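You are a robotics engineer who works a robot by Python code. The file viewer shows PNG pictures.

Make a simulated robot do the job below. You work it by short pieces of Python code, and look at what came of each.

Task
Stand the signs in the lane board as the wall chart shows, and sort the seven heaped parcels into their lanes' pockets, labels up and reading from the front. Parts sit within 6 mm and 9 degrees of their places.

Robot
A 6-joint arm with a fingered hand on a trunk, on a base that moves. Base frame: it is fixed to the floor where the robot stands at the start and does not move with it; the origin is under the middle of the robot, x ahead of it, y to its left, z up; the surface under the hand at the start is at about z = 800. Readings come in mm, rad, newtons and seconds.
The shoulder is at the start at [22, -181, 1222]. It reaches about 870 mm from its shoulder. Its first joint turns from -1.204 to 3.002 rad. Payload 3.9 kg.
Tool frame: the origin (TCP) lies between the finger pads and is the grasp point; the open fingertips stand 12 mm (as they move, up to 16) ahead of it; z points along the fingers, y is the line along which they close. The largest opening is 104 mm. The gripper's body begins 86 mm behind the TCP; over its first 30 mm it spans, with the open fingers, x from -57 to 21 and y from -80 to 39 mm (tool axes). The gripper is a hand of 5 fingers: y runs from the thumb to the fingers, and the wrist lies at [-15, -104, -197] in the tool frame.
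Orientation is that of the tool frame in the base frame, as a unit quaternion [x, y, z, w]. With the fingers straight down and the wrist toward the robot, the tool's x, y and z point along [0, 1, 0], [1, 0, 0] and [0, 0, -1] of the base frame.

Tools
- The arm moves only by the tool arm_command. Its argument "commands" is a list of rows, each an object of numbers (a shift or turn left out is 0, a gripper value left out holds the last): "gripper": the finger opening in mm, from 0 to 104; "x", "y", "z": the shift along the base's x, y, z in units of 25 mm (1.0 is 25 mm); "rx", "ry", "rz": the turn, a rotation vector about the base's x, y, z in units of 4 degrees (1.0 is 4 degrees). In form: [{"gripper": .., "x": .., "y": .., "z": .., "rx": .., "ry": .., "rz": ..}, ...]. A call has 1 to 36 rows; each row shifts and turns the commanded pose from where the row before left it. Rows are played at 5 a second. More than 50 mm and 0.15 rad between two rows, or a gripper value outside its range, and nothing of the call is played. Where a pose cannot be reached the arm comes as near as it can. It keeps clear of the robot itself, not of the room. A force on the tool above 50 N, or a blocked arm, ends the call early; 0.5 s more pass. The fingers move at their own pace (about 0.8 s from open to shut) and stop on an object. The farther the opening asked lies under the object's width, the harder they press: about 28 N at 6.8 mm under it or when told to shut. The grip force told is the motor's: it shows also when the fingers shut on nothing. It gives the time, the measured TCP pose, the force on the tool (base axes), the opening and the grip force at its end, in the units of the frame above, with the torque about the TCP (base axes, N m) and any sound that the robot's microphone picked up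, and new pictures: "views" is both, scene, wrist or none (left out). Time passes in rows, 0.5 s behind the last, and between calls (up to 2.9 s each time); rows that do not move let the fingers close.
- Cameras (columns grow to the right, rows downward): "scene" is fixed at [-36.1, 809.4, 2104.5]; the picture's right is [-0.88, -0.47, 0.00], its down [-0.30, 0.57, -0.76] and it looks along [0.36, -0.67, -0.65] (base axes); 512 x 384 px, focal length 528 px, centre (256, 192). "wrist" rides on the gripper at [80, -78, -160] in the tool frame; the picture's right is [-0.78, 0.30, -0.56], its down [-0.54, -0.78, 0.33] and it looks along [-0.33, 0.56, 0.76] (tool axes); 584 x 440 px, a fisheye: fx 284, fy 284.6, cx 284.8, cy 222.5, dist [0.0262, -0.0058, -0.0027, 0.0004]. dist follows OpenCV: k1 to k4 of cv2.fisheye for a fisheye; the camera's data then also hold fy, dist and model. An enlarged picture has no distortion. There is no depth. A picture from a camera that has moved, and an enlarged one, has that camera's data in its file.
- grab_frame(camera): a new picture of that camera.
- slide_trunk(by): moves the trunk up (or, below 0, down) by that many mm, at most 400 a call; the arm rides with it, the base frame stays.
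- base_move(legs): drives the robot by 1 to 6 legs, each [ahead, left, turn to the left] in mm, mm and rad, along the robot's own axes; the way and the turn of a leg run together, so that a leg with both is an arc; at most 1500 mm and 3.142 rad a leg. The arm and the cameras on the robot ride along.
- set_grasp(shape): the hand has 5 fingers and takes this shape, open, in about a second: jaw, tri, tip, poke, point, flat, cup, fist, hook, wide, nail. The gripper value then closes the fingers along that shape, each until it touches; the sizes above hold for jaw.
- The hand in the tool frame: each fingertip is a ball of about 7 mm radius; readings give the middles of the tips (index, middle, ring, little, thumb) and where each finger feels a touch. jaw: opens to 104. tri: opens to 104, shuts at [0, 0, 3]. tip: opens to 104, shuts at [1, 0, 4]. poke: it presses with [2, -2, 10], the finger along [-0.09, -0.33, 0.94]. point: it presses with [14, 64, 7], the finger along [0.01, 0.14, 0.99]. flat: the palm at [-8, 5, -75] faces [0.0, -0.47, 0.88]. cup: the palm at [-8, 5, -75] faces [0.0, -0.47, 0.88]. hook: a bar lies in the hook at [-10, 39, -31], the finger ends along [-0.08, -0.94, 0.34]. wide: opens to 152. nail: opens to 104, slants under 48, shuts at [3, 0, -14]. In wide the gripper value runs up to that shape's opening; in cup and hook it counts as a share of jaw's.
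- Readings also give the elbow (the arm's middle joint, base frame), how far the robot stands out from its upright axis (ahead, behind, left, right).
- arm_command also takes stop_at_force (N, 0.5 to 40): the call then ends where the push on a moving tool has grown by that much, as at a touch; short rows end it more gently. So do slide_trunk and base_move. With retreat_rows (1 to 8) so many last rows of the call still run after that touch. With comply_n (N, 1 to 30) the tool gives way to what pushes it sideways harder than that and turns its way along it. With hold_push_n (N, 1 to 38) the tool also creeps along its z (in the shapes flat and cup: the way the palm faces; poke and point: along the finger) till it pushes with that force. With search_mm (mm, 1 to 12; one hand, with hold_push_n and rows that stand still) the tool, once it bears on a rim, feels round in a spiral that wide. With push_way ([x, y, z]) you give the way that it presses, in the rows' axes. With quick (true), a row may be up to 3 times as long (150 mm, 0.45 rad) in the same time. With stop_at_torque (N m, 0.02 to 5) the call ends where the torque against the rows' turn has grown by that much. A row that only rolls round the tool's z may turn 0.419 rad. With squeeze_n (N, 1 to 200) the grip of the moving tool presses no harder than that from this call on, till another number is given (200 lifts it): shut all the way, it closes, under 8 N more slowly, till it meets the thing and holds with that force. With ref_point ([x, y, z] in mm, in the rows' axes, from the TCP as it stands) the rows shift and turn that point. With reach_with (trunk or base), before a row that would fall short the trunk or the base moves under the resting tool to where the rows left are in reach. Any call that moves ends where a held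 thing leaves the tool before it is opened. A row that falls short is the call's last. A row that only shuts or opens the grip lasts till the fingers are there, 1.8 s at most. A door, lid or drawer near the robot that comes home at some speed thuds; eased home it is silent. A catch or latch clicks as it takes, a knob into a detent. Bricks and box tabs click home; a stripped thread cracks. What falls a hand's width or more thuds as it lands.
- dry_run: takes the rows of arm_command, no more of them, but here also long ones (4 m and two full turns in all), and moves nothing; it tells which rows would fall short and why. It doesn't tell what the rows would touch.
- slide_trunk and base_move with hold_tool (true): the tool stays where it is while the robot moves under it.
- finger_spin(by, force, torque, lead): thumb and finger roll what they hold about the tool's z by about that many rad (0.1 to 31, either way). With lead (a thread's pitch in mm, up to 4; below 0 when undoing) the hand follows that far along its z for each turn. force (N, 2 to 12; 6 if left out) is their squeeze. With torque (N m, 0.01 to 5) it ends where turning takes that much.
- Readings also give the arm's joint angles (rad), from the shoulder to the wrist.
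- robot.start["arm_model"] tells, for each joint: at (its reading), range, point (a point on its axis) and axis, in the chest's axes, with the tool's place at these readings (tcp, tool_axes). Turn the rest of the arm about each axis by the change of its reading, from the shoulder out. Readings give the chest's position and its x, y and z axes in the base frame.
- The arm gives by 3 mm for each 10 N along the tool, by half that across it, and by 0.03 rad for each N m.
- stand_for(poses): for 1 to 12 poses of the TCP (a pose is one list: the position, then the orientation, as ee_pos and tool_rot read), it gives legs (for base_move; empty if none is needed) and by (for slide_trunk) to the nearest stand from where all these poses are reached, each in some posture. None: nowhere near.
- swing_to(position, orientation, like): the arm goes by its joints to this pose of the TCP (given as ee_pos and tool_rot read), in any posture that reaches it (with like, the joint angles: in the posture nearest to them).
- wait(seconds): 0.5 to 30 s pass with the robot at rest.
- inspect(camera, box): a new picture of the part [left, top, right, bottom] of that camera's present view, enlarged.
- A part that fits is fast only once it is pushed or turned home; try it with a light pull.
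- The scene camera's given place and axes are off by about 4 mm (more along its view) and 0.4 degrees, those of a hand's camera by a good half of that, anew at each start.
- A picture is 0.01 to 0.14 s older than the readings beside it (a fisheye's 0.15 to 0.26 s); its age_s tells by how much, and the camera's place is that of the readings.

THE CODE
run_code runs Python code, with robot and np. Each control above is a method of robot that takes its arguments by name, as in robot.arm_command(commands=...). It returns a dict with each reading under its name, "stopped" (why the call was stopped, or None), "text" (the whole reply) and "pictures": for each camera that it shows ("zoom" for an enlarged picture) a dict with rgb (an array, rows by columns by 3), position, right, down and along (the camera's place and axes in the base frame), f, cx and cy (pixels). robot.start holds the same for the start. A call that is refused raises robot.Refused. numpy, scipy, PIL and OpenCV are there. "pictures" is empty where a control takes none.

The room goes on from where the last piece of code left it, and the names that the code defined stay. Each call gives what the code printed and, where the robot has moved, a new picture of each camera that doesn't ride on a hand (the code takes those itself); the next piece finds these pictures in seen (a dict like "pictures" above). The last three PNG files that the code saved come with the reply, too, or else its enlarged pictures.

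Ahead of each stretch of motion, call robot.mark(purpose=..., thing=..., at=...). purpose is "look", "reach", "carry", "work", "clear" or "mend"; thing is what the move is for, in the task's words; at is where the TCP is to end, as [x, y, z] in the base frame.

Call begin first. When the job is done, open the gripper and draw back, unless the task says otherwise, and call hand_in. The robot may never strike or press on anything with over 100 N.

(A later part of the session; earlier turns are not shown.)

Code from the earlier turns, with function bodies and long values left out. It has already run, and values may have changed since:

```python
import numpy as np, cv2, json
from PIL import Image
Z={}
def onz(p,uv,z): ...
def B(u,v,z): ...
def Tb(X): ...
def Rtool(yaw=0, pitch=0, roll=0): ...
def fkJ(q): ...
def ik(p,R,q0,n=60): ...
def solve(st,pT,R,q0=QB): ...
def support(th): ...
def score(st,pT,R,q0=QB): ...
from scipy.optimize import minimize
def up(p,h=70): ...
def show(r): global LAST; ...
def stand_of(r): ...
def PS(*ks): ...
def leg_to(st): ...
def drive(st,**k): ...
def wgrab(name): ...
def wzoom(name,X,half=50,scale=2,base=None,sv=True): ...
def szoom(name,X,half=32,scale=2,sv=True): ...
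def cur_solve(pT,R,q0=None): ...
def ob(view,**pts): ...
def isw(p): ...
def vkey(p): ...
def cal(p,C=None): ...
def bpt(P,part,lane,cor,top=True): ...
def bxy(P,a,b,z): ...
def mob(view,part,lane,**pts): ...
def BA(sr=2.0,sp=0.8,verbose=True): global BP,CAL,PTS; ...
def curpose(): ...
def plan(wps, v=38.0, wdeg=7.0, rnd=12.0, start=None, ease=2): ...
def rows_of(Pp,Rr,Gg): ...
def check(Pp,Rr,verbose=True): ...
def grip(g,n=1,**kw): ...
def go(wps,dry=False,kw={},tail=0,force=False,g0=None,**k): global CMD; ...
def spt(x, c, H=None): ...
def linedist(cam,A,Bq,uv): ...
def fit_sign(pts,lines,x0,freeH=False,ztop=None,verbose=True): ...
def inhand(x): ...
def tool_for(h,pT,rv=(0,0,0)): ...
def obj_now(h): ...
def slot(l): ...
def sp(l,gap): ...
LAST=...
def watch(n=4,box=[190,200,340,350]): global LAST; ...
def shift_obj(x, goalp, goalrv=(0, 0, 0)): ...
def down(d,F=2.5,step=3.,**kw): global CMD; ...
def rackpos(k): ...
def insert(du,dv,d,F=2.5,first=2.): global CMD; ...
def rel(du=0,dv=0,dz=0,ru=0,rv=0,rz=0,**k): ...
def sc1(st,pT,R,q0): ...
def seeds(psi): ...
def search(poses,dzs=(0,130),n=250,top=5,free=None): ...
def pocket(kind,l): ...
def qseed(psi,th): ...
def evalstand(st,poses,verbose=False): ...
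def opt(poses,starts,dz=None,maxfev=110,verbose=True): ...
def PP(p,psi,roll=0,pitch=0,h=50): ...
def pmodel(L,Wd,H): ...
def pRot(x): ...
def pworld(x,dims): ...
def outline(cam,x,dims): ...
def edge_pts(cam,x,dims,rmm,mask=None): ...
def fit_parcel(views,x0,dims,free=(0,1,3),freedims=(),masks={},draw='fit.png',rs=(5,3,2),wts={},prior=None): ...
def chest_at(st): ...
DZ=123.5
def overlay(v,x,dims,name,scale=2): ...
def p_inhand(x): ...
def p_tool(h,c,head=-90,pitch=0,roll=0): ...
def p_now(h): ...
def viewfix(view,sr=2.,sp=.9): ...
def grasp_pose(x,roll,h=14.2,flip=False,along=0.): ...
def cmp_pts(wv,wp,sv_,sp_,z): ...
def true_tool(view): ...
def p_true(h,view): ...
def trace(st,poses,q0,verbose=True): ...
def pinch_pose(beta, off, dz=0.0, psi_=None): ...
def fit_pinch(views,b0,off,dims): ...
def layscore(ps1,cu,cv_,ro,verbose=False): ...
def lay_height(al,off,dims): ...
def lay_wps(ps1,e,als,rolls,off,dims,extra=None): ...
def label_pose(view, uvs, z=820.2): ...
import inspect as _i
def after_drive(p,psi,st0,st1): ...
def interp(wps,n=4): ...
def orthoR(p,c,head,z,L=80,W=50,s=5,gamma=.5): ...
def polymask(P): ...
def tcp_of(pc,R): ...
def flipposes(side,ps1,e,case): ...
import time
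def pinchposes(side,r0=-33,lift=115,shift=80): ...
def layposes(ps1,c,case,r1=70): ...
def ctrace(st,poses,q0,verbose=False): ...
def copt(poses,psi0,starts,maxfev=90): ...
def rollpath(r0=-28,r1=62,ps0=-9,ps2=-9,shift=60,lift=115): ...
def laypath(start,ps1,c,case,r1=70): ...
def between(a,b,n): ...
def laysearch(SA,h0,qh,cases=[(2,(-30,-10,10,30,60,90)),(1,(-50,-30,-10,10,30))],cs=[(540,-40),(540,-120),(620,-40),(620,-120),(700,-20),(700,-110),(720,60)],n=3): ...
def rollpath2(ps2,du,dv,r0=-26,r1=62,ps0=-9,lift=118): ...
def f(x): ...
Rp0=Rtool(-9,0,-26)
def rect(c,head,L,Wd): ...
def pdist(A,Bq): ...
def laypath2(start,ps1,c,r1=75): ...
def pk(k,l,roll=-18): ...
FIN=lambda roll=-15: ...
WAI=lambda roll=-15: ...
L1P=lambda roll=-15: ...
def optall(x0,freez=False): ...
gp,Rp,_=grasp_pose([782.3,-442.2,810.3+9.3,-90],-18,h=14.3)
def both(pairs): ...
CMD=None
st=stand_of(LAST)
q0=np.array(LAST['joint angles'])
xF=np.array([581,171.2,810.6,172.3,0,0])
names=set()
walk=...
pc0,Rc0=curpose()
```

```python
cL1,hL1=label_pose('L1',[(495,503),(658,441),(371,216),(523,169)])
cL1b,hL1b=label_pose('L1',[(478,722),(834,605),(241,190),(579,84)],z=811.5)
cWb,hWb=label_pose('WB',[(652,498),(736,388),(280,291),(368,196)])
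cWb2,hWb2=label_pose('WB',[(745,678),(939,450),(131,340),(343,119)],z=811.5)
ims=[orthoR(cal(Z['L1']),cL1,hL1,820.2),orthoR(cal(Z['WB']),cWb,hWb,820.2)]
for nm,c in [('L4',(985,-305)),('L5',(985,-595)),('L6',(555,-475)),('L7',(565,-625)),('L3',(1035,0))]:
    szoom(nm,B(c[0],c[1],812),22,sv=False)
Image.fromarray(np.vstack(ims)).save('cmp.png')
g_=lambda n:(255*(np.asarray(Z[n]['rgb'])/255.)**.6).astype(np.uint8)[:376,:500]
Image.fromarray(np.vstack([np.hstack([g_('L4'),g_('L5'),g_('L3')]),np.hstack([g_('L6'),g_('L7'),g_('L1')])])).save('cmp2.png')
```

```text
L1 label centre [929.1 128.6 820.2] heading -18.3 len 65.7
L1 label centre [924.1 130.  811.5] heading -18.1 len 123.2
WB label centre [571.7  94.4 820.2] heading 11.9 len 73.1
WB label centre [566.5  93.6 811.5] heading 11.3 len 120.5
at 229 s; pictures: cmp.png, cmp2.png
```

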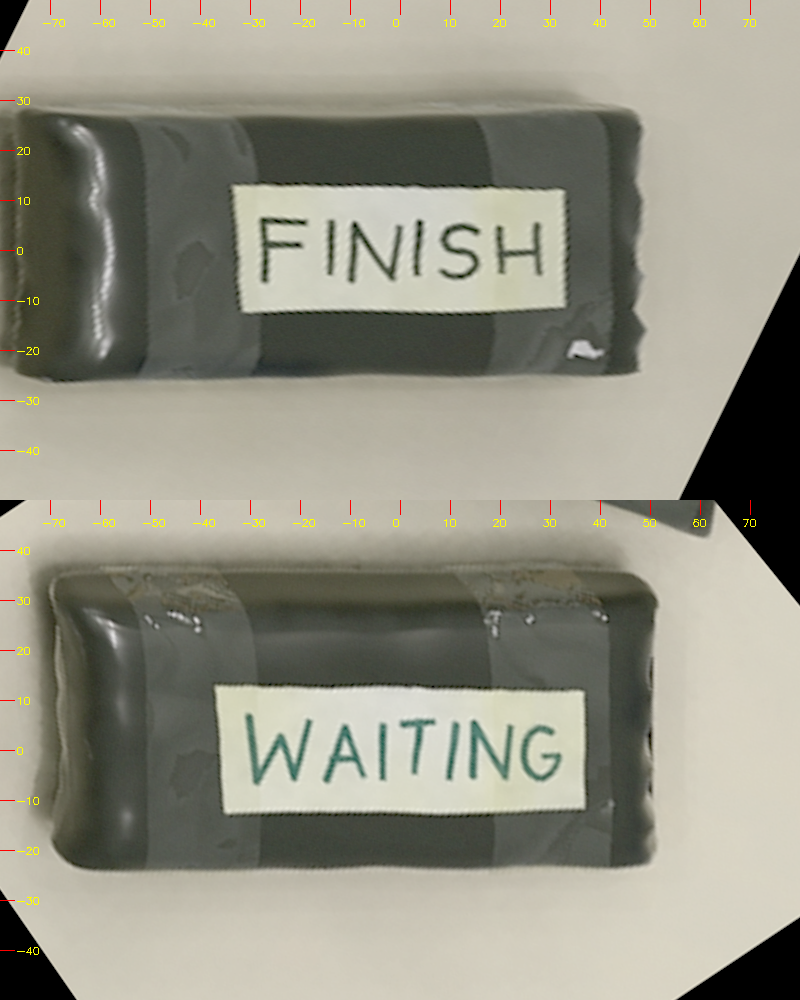

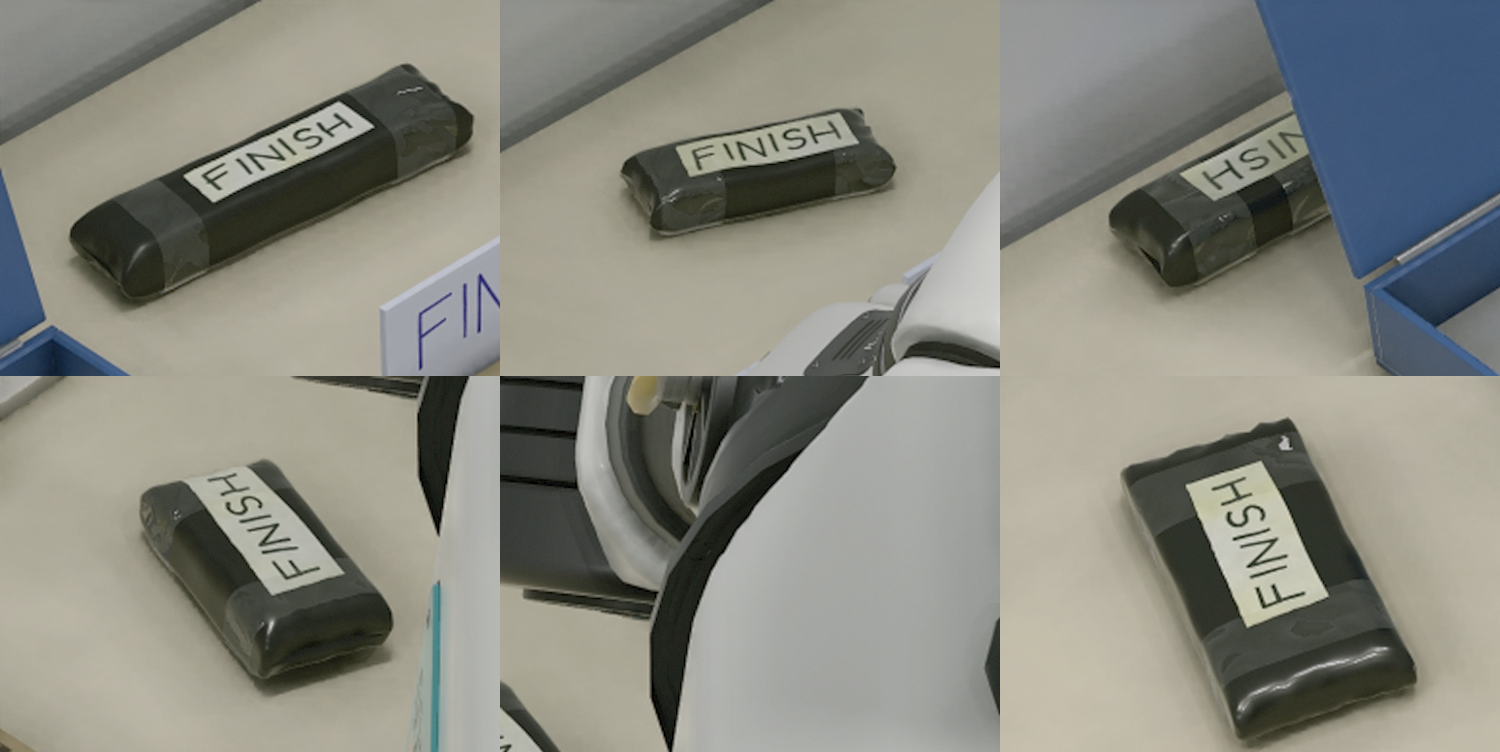

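```python
FIN=lambda roll=-15: PP(np.array([581,171,816]),-97.7,roll,h=30)
L1P=lambda roll=-15: PP(np.array([924,130,816]),71.8,roll,h=50)
def optr(mk,x0,nr,freez=True,maxfev=220):
    def f(x):
        st=(x[0],x[1],x[2],np.clip(x[3],0,DZ) if freez else DZ)
        ss=evalstand(st,mk(*x[4:]))+[(427-20-support(x[2])-x[0])/8]; f.ss=ss
        return -min(ss)-0.03*np.mean(np.minimum(ss,3))+sum(max(0,abs(r)-22) for r in x[4:])
    x0=np.array(x0,float); d=[-30,50,8,-50]+[8]*nr
    r=minimize(f,x0,method='Nelder-Mead',options=dict(initial_simplex=np.vstack([x0,x0+np.diag(d)]),maxfev=maxfev,xatol=2,fatol=.02)); f(r.x); print(r.x.round(0),np.round(f.ss,1)); return r.x
t0=time.time()
for fz in (False,True):
    print('free z',fz)
    print('L1+b1',end=' '); optr(lambda a:L1P(a)+pk('big',1,a),(190,120,36,100,-15),1,fz)
    print('FIN+s1',end=' '); optr(lambda a:FIN(a)+pk('sm',1,a),(110,60,36,100,0),1,fz)
    print('FIN+s1+L1+b1',end=' '); optr(lambda a,b:FIN(a)+pk('sm',1,a)+L1P(b)+pk('big',1,b),(180,80,45,100,-10,-15),2,fz)
print(time.time()-t0)
```

```text
free z False
L1+b1 [190.  98.  37.  28. -22.] [1.2 2.6 2.2 1.2 1.2]
FIN+s1 [ 57. 102.  34. 120.  -0.] [ 1.1  1.1  1.1  1.1 17.7]
FIN+s1+L1+b1 [156.  83.  37.  43.  -9. -22.] [-3.  -3.3  0.8 -3.3 -3.3  0.3  2.5  2.1  5.4]
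free z True
L1+b1 [180. 181.  37. 147. -22.] [0.8 2.2 1.2 0.8 2.4]
FIN+s1 [ 76. 103.  31. 128.  -4.] [ 0.9  0.9  1.6  1.6 15.4]
FIN+s1+L1+b1 [194. 192.  21. 116.  13. -22.] [-3.5 -3.5  0.9  0.6 -2.3  1.3  2.2  2.5  1.4]
32.84190058708191
at 229 s; pictures: none, as the robot has not moved
```

```python
xW=np.array([566.6,93.7,810.6,11.7,0,0]); gW,RgW,psW=grasp_pose(xW,-18,h=14.5); print(gW,psW)
wp=[(pc0,0,-18),(up(pc0,32),0,-18),((725,-340,868),14,-18),((620,-60,868),70,-18),((gW[0]+4,gW[1]-18,858),psW-3,-18),(up(gW,26),psW,-18),(gW,psW,-18)]
ss,_=ctrace((*st[:3],DZ),interp(wp,3),q0); print(np.round(ss,1))
if min(ss[1:])>0.5:
    robot.mark(purpose='clear',thing='ON PROGRESS big parcel',at=list(map(float,B(*up(pc0,32)))))
    r=grip(62,2)
    robot.mark(purpose='reach',thing='WAITING big parcel',at=list(map(float,B(*gW))))
    r=go([(wp[1][0],Rc0,None,22)]+[(w[0],Rtool(w[1],0,w[2]),66 if i>0 else None)+((22,) if i==3 else ()) for i,w in enumerate(wp[2:6])],tail=1)
    p=wgrab('w0'); wzoom('w1',B(567,94,815),110,base=p)
    szoom('s1',B(567,94,825),40)
```

```text
[565.59  94.51 815.8 ] 101.69999999999999
[0.6 0.9 1.  1.2 1.4 1.4 1.1 1.  2.  3.  3.  3.2 3.4 3.3 2.9 2.4 2.3 2.2 2.1]
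t 230.8 stop: None | T [ 786.  -443.   823.5] ZYX [  0.3  -0.1 -18.3] F [-0.6 -0.8 -0.1] M [ 0.01 -0.03  0.01] w 62.9 gf 0.1 q [ 0.05  0.89  0.    0.74  0.53 -0.49  0.21]
    mean force : [-0.11, 0.03, 0.82]
    touch : [[13.2, 44.1, 10.5], None, None, None, None]
    joints allow a turn about the tool's z of : [0.873, 0.0]
[[8.6, 40.5, 4.2], [-9.6, 37.4, 3.9], [-25.7, -7.2, -56.2], [-35.6, -9.1, -62.7], [-1.0, -38.8, 3.2]]
rows 19 margin 0.49 sv 31 err 0.2 elbow z 1137 q [-0.05  0.2   0.    1.85  0.65 -1.24 -1.2 ]
t 235.9 stop: None | T [567.5  92.9 844.1] ZYX [101.6   0.  -17.6] F [ 0.7  0.4 -0.1] M [-0.01  0.02  0.  ] w 64.4 gf 0.1 q [-0.06  0.21  0.    1.87  0.65 -1.25 -1.19]
    joints allow a turn about the tool's z of : [0.698, -1.222]
at 236 s; pictures: scene, w1.png, s1.png
```

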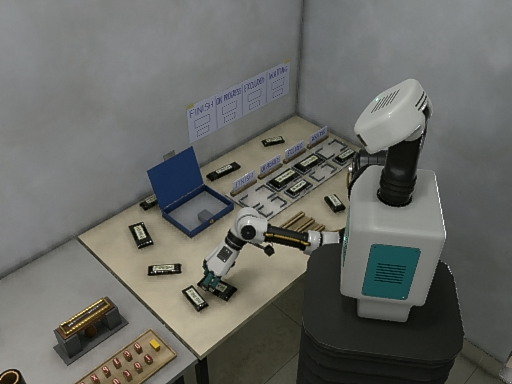

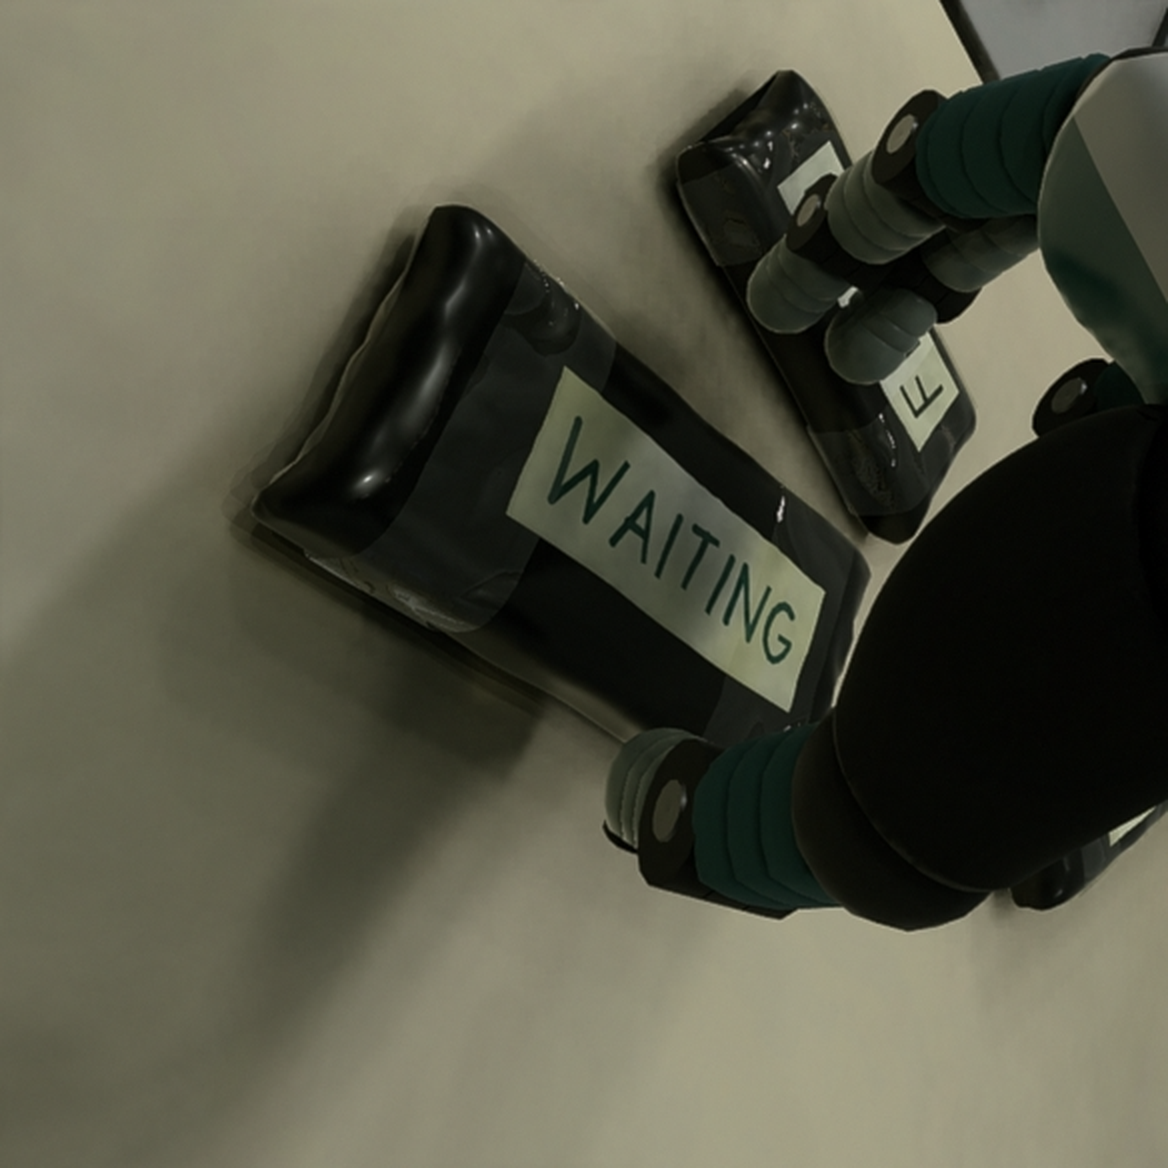

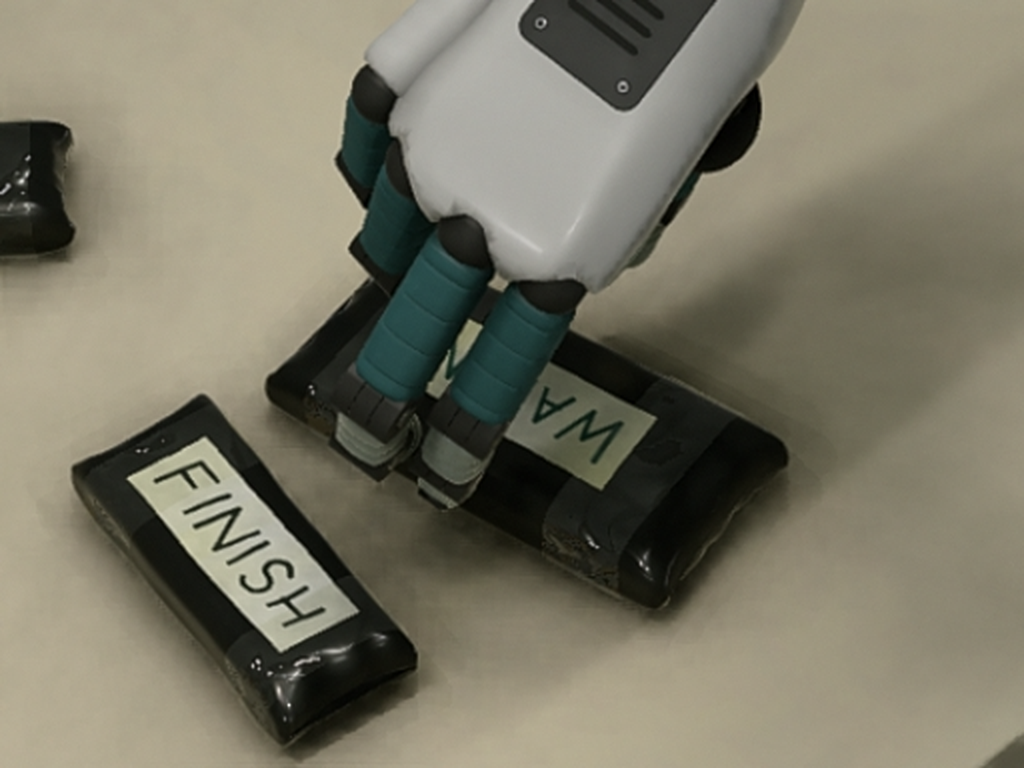

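```python
cw,hw=label_pose('w1',[(565,366),(506,512),(826,592),(788,711)]); print(cWb,CMD[0])
szoom('s2',B(770,-442,825),36)
```

```text
w1 label centre [573.4  92.4 820.2] heading 12.1 len 72.6
[571.69  94.45 820.2 ] [565.59  94.51 841.8 ]
at 236 s; pictures: s2.png
```

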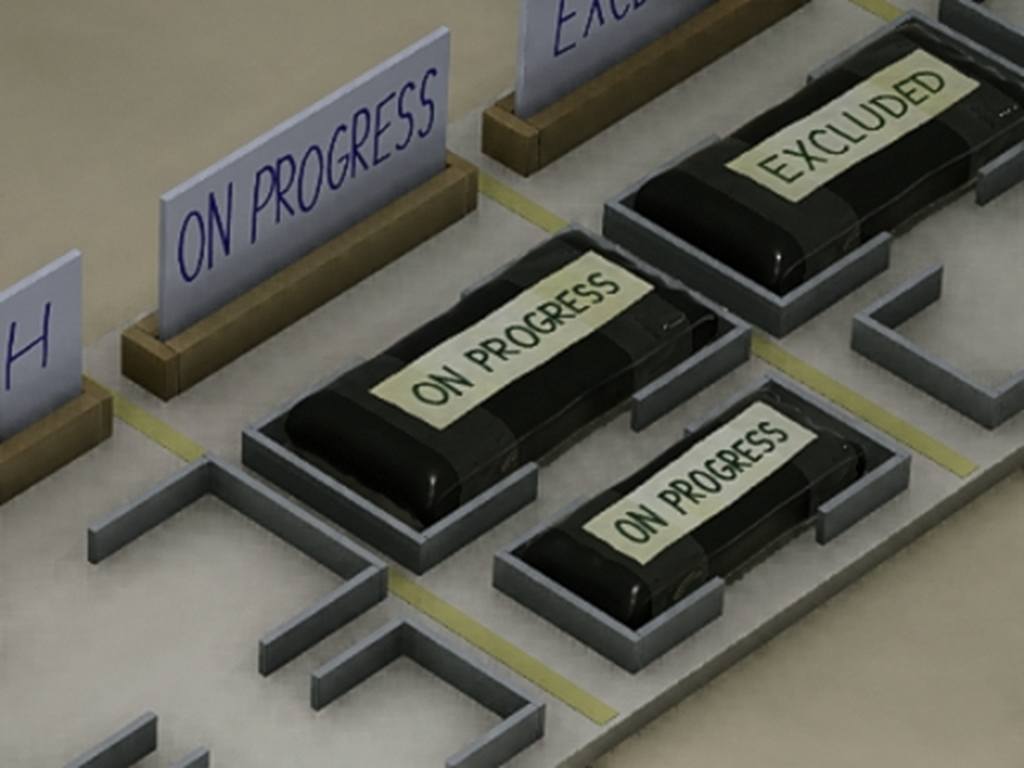

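```python
label_pose('s2',[(370,390),(441,430),(592,250),(655,287)],z=829.2)
label_pose('s2',[(725,164),(793,202),(918,49),(980,85)],z=829.2)
label_pose('s2',[(583,526),(644,563),(761,401),(817,435)],z=829.2)
r=go([(gW+np.array([0,0,0.5]),RgW,66,30)],kw=dict(stop_at_force=3))
if not r['stopped']: r=grip(35,2,squeeze_n=9)
p=wgrab('w0'); wzoom('w1',B(567,94,815),110,base=p)
szoom('s1',B(567,94,825),40)
```

```text
s2 label centre [ 784.4 -450.7  829.2] heading -89.5 len 88.0
s2 label centre [ 783.8 -590.6  829.2] heading -91.1 len 79.9
s2 label centre [ 708.  -441.6  829.2] heading -87.9 len 73.1
rows 3 margin 0.59 sv 87 err 0.1 elbow z 9999 q [-0.05  0.19  0.    1.77  0.66 -1.18 -1.26]
t 237.3 stop: None | T [565.   92.1 817.4] ZYX [101.6   0.  -17.6] F [-0.6 -0.3  0.3] M [0.   0.   0.04] w 64.4 gf 0.0 q [-0.06  0.19  0.    1.79  0.66 -1.19 -1.25]
    joints allow a turn about the tool's z of : [0.698, -1.92]
t 238.6 stop: None | T [564.7  92.  816.9] ZYX [101.6   0.  -17.6] F [0.5 0.6 0.7] M [-0.02  0.04  0.03] w 48.4 gf 8.6 q [-0.06  0.19  0.    1.79  0.66 -1.19 -1.25]
    mean force : [0.05, 0.23, 0.14]
    touch : [[9.2, 25.8, 4.4], [-8.2, 25.5, 4.0], None, None, [1.3, -27.4, 3.3]]
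    joints allow a turn about the tool's z of : [0.698, -1.92]
[[9.7, 31.4, 3.8], [-7.5, 31.9, 3.8], [-24.0, -6.5, -60.9], [-35.9, -6.6, -67.4], [-0.5, -32.5, 2.7]]
at 239 s; pictures: scene, w1.png, s1.png
```

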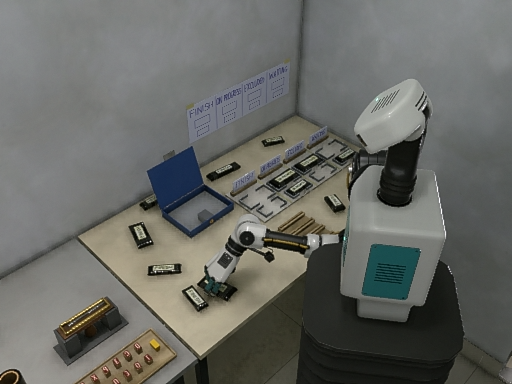

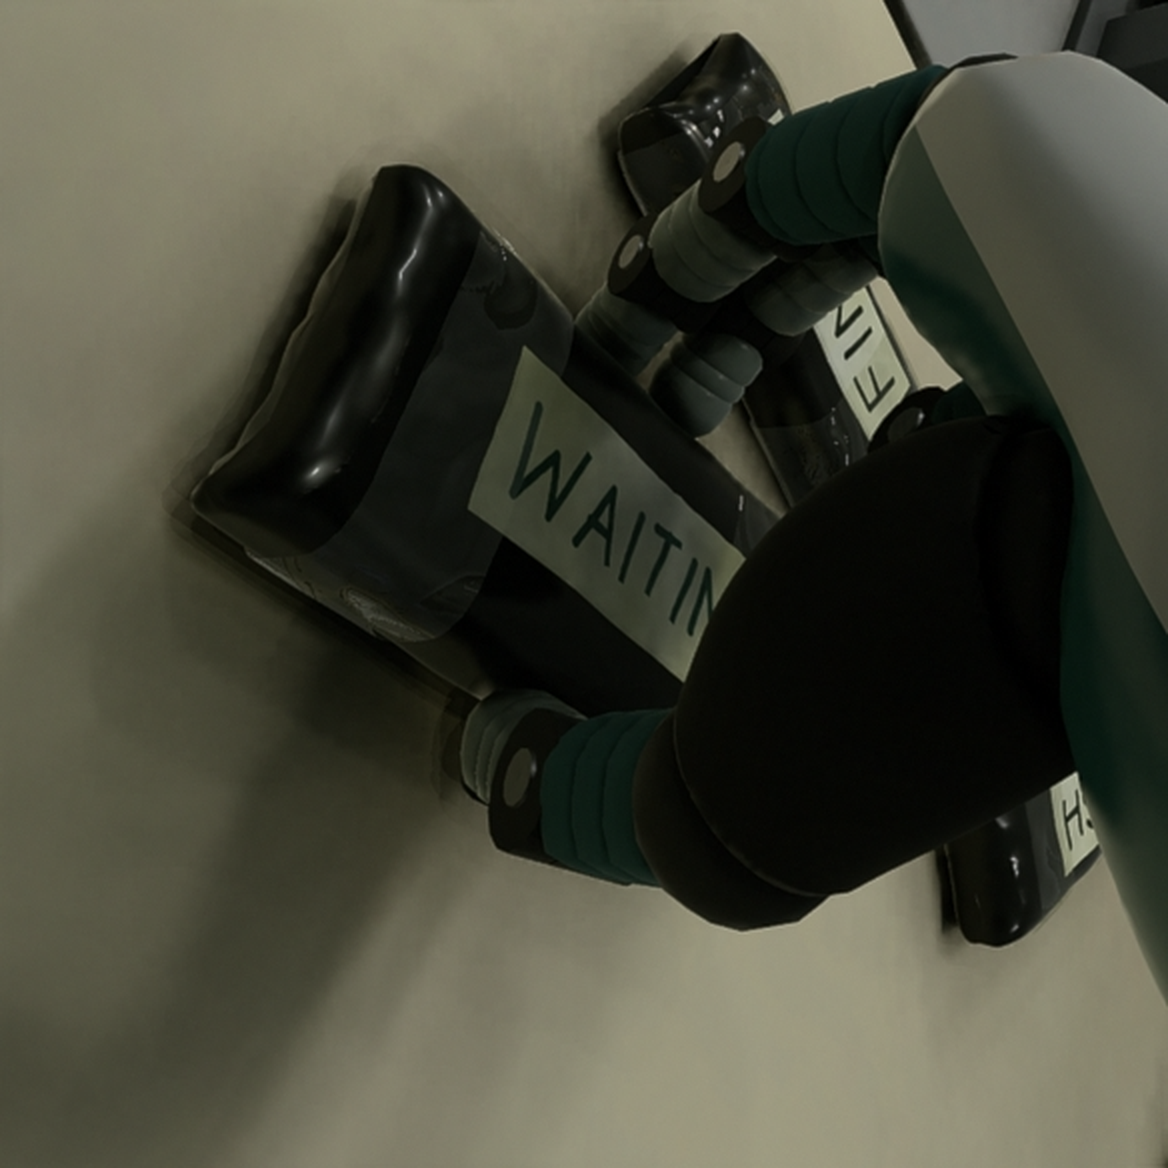

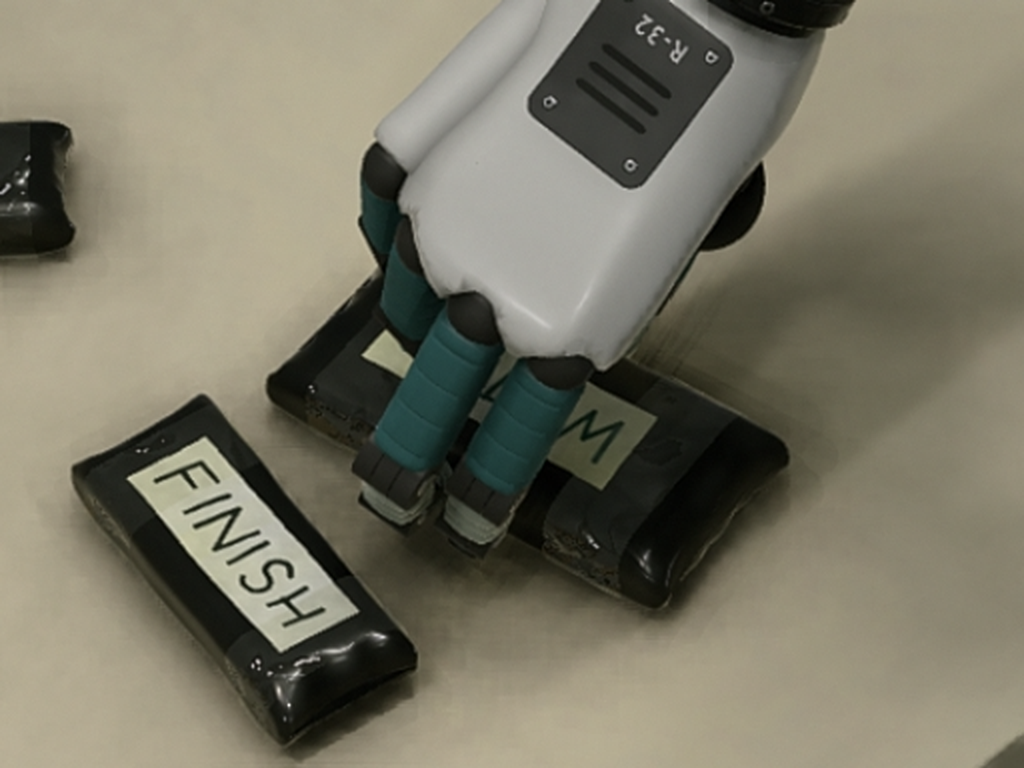

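```python
x4,s=opt(pk('big',4),[(178,-393,10)],dz=DZ)
gp,Rp,_=grasp_pose([782.3,-731.7,810.3+9.3,-90],-18,h=14.8); print(gp)
st0=np.array(stand_of(LAST)); pl=np.array([590,70,864.]); psl=88
for S4 in [(178,-393,10),(180,-340,14),(175,-300,16)]:
    p1,ps1_=after_drive(pl,psl,st0,S4); print(S4,p1,ps1_)
    path=interp([(p1,ps1_,-18),((740,-690,864),12,-18),((gp[0],gp[1],856),0,-18),(gp,0,-18)],3)
    ss,_=ctrace((*S4,DZ),path,solve((*st0[:3],DZ),pl,Rtool(psl,0,-18),np.array(LAST['joint angles']))[0],False); print(np.round(ss,1))
```

```text
[ 181. -417.   15.] [3.4 3.4 3.5 6. ]
[ 783.3  -730.87  825.1 ]
(178, -393, 10) [ 641.82 -567.59  864.  ] 61.00484340652584
[3.5 3.7 3.9 3.9 3.9 3.8 3.5 3.4 3.2 3. ]
(180, -340, 14) [ 654.87 -481.81  864.  ] 65.00484340652585
[3.5 3.6 3.7 3.7 3.7 3.6 3.5 3.4 3.3 3.1]
(175, -300, 16) [ 654.53 -425.15  864.  ] 67.00484340652585
[3.5 3.5 3.5 3.3 3.3 3.2 3.2 3.  2.9 2.7]
at 239 s; pictures: none, as the robot has not moved
```

```python
S4=(175,-320,14)
robot.mark(purpose='carry',thing='WAITING big parcel',at=list(map(float,B(*gp))))
r=go([(up(CMD[0],26),CMD[1],None,25),(pl,Rtool(psl,0,-18))])
if r and not r['stopped'] and r['width']>40:
    r=drive(S4); CMD=None
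    if not r['stopped']:
        gp2=gp+np.array([-0.5,-2,0])
        r=go([((745,-660,864),Rtool(12,0,-18)),((gp2[0],gp2[1],856),Rp),(up(gp2,16),Rp,None,20)],tail=1)
p=wgrab('w0'); wzoom('w1',B(782,-731,820),120,base=p)
szoom('s1',B(782,-731,825),32)
```

```text
rows 5 margin 0.59 sv 84 err 0.1 elbow z 9999 q [-0.09  0.25  0.    1.92  0.55 -1.17 -0.93]
t 240.0 stop: None | T [589.2  67.3 865.8] ZYX [ 87.8   0.1 -17.9] F [-0.5  0.2 -0.5] M [ 0.03 -0.02  0.02] w 48.3 gf 9.1 q [-0.1   0.26  0.    1.94  0.55 -1.18 -0.92]
    touch : [[9.3, 26.7, 3.8], [-7.2, 26.9, 3.8], None, None, [0.8, -26.4, 2.9]]
    joints allow a turn about the tool's z of : [0.698, -1.222]
t 243.2 stop: None | T [ 645.9 -474.1  865.7] ZYX [ 64.3   0.1 -18. ] F [ 0.5  0.9 -0.4] M [-0.06 -0.02  0.01] w 48.3 gf 8.9 q [-0.1   0.26  0.    1.94  0.54 -1.18 -0.92]
    touch : [[9.3, 25.9, 4.6], [-8.4, 25.4, 3.7], None, None, [0.5, -27.5, 2.7]]
stand [ 174.6 -325.8   13.6  124.1] want (175, -320, 14)
rows 12 margin 0.59 sv 79 err 0.1 elbow z 1076 q [ 0.3   0.48  0.    1.09  0.1  -0.81  0.08]
t 246.4 stop: None | T [ 783.6 -733.9  841.1] ZYX [  0.1   0.1 -18.1] F [ 0.5  0.5 -0.7] M [ 0.02 -0.   -0.02] w 48.1 gf 9.6 q [ 0.29  0.48  0.    1.12  0.09 -0.83  0.08]
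    touch : [[8.8, 25.2, 4.3], [-7.9, 26.1, 3.7], None, None, [0.6, -26.7, 1.9]]
    joints allow a turn about the tool's z of : [1.396, -0.873]
at 246 s; pictures: scene, w1.png, s1.png
```

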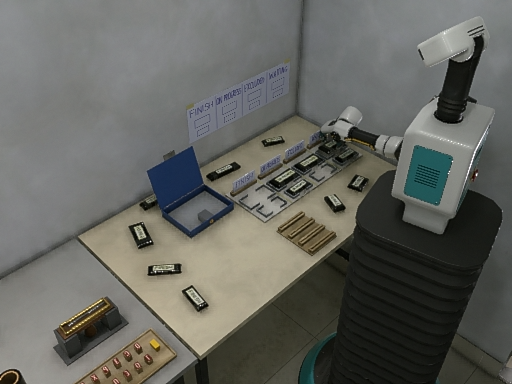

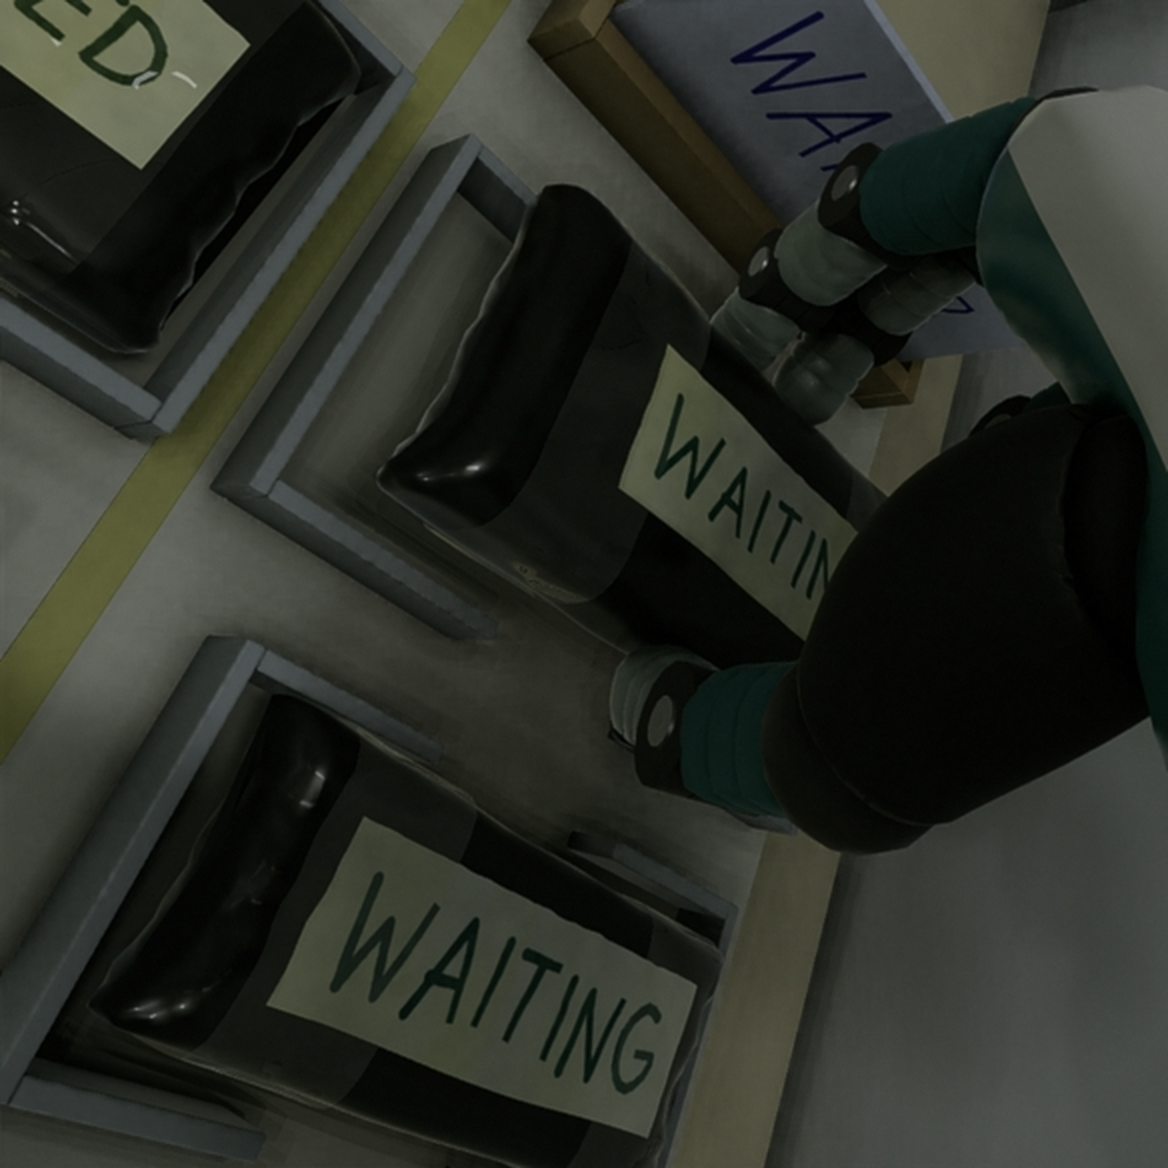

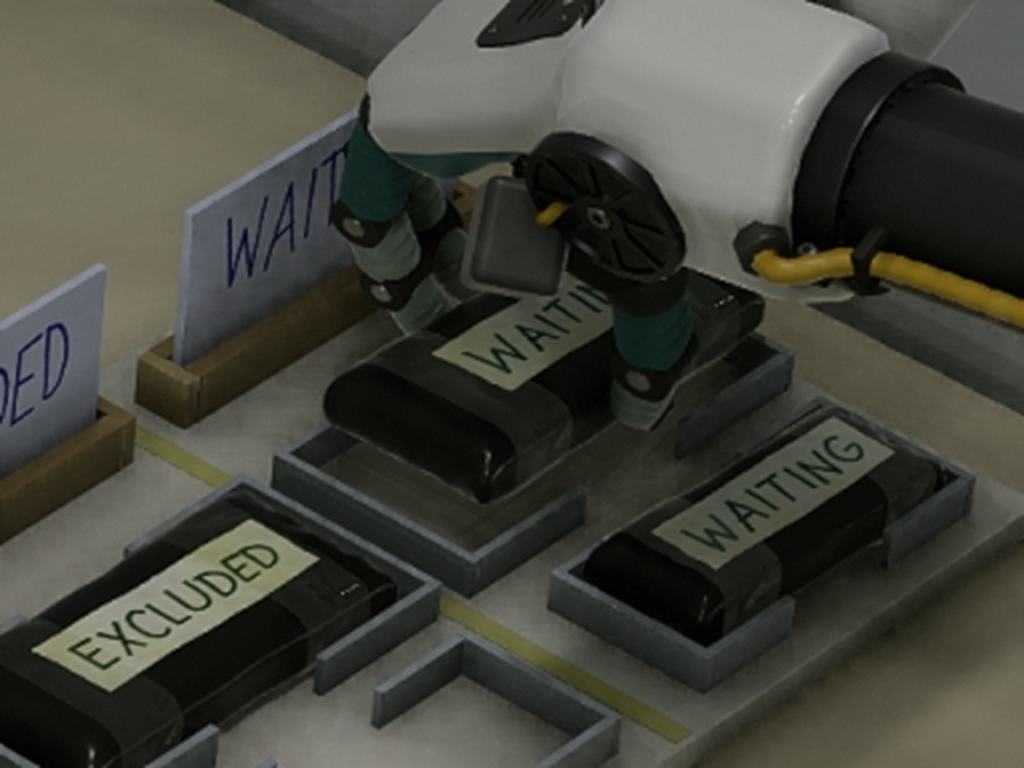

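```python
both([('lab top',(430,352),(669,343),845.2),('lab bot',(509,391),(619,487),845.2),('pk near',(472,566),(265,499),820.8),('pk far',(273,457),(471,132),820.8),('end far',(323,402),(544,188),836.5),('end near',(486,495),(378,476),836.5)])
print([Tb(onz(cal(Z['w1']),np.array(uv)/2,845.2)).round(1) for uv in [(669,343),(858,532),(619,487),(806,642)]])
print('pocket corners should be',782.3-33.5,782.3+33.5,-731.7+66)
label_pose('s1',[(653,531),(716,570),(834,418),(894,452)],z=829.2);
```

```text
lab top [ 792.8 -698.1  848.8] [0.3 0.3] | scene [ 796.3 -702.3  845.2] wrist [ 795.1 -700.9  845.2]
lab bot [ 769.  -701.   847.4] [0.1 0.1] | scene [ 770.9 -703.4  845.2] wrist [ 770.1 -702.9  845.2]
pk near [ 749.8 -668.2  818.8] [0.9 0.9] | scene [ 748.9 -665.4  820.8] wrist [ 748.5 -667.9  820.8]
pk far [ 815.  -664.7  821.3] [0.1 0.1] | scene [ 815.3 -665.2  820.8] wrist [ 815.5 -664.9  820.8]
end far [ 805.2 -672.1  839. ] [1. 1.] | scene [ 808.6 -675.4  836.5] wrist [ 806.  -673.2  836.5]
end near [ 753.1 -672.5  837.4] [0.7 0.7] | scene [ 753.2 -673.9  836.5] wrist [ 754.  -672.5  836.5]
[array([ 795.1, -700.9,  845.2]), array([ 794.4, -759.7,  845.2]), array([ 770.1, -702.9,  845.2]), array([ 770. , -754. ,  845.2])]
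pocket corners should be 748.8 815.8 -665.7
s1 label centre [ 708.2 -736.1  829.2] heading -90.8 len 72.7
at 246 s; pictures: none, as the robot has not moved
```

```python
rows=[rel(du=1.0,dv=0.7,dz=-3),rel(dz=-5),rel(dz=-5),rel(dz=-2.5),rel(dz=-2),rel(dz=-1.5)]
r=show(robot.arm_command(commands=rows,stop_at_force=2.5)); CMD=None
p=wgrab('w0'); wzoom('w1',B(782,-731,820),120,base=p)
szoom('s1',B(782,-731,825),32)
```

```text
t 248.1 stop: stopped in row 6: the force on the tool changed by as much as was asked; the commanded pose now lies on the row's line, as far along as the tool got | T [ 785.4 -733.7  825.5] ZYX [  0.1   0.3 -18.1] F [ 1.2 -0.1  1.4] M [0.02 0.04 0.01] w 48.1 gf 9.0 q [ 0.32  0.46  0.    1.04  0.07 -0.78  0.07]
    touch : [[9.8, 26.1, 4.3], [-9.0, 26.2, 4.4], None, None, [0.6, -27.1, 2.8]]
    joints allow a turn about the tool's z of : [1.222, -0.873]
    stopped in row 6 : the force on the tool changed by as much as was asked; the commanded pose now lies on the row's line, as far along as the tool got
at 248 s; pictures: scene, w1.png, s1.png
```

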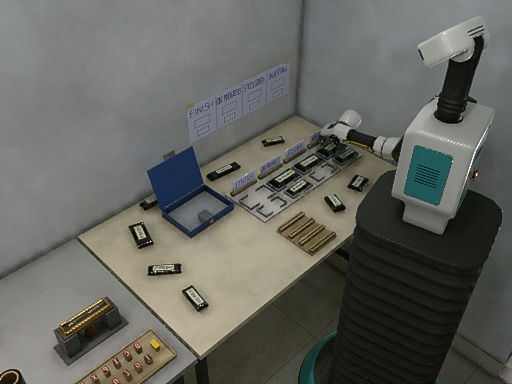

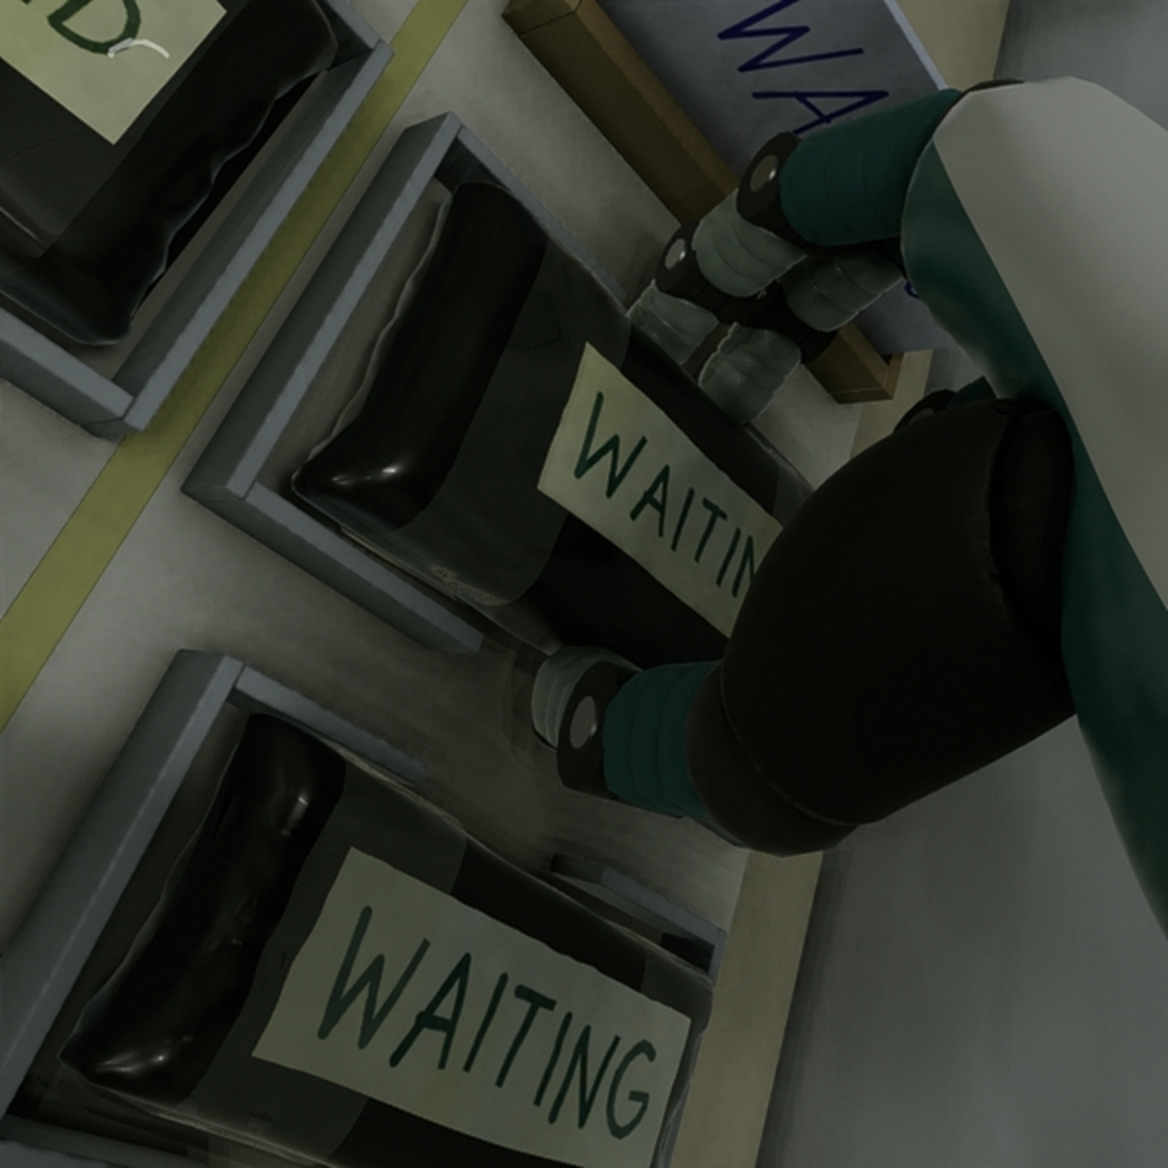

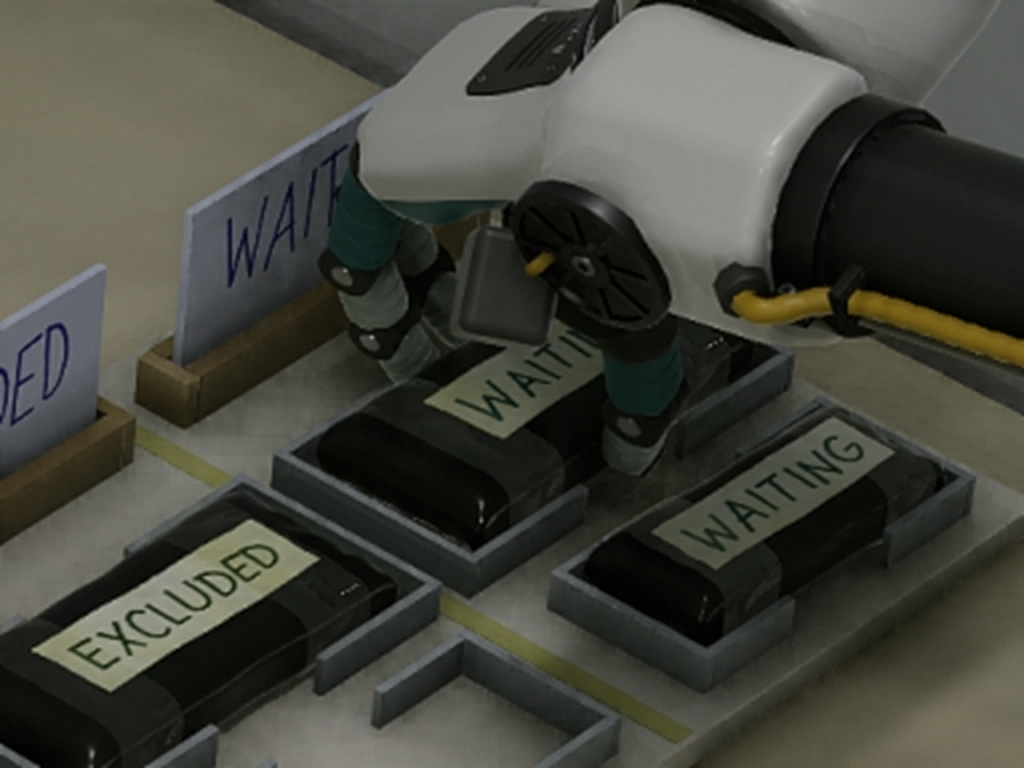

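```python
for ro in (-22,-15,-8,0,10):
    print('s1 from SL roll',ro,np.round(evalstand((190,98,37,DZ),pk('sm',1,ro)),1))
print('s1+L1+b1',end=' '); xq=optr(lambda a,b:pk('sm',1,a)+L1P(b)+pk('big',1,b),(190,98,37,100,-20,-20),2,False)
evalstand((*xq[:3],DZ),pk('sm',1,xq[4])+L1P(xq[5])+pk('big',1,xq[5]),True)
for ro in (-20,-10,0):
    print('FIN only',ro,end=' '); opt(FIN(ro),[(100,200,20),(120,100,45)],dz=DZ)
def finpath(ro,via):
    gF,RgF,psF=grasp_pose(xF,ro,h=14.3)
    return interp([(gF,psF,ro),(up(gF,24),psF,ro),((via[0],via[1],860),via[2],ro),((700,-200,860),-14,ro),((707,-297,850),0,ro),((707,-297,825),0,ro)],3)
def f(x):
    ss,_=ctrace((x[0],x[1],x[2],DZ),finpath(x[3],(x[4],60,x[5])),qseed(-97,x[2])); f.ss=ss
    return -min(ss)-0.03*np.mean(np.minimum(ss,3))
x0=np.array([57,102,34,0,660,-60.]); r_=minimize(f,x0,method='Nelder-Mead',options=dict(initial_simplex=np.vstack([x0,x0+np.diag([25,40,6,6,25,15])]),maxfev=300,xatol=2,fatol=.02)); f(r_.x); print(r_.x.round(0),np.round(f.ss,1)); xP=r_.x
```

```text
s1 from SL roll -22 [ 1.5 -3. ]
s1 from SL roll -15 [ 0.7 -5.8]
s1 from SL roll -8 [ 0.  -6.2]
s1 from SL roll 0 [ -0.1 -12. ]
s1 from SL roll 10 [-5.5 -8.8]
s1+L1+b1 [178. 111.  33.  93. -18. -20.] [ 1.5 -0.3 -1.2  1.4  2.3  1.9  2.7]
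    [ 707. -297.  825.] 0 s 1.5 [-0.74  1.02  0.    1.5  -0.02 -0.6   1.27] e 0 sv 46 clr 311 elb [ 361. -322. 1200.]
    [ 707. -297.  860.] 0 s -0.3 [-0.98  1.26  0.    1.6  -0.07 -0.58  1.64] e 3 sv 17 clr 363 elb [ 404. -334. 1268.]
    [924 130 816] 71.8 s -1.2 [ 0.68  0.29  0.    0.69  0.65 -0.78 -1.21] e 12 sv 42 clr 166 elb [ 525.    9. 1121.]
    [924 130 866] 71.8 s 1.4 [ 0.74  0.32  0.    0.71  0.65 -0.87 -1.2 ] e 0 sv 42 clr 180 elb [ 540.    8. 1137.]
    [ 782. -297.  825.] 0 s 2.3 [-0.33  0.87  0.    1.27  0.17 -0.66  0.76] e 0 sv 60 clr 274 elb [ 392. -268. 1137.]
    [ 782. -297.  860.] 0 s 1.9 [-0.46  1.01  0.    1.41  0.22 -0.71  0.89] e 0 sv 54 clr 305 elb [ 397. -296. 1177.]
FIN only -20 [ 72. 413.  15.] [ 1.1  1.1 17.1 47.4]
FIN only -10 [ 54. 558.  22.] [ 2.2  2.3 18.8 54.7]
FIN only 0 [185. 717.   6.] [ 3.4  3.4  3.8 62.7]
[ 57. 113.  34.  -2. 681. -60.] [1.1 1.3 1.4 1.2 1.2 1.6 2.6 4.  4.  2.9 2.2 1.7 1.2 1.2 1.2 1.1]
at 248 s; pictures: none, as the robot has not moved
```

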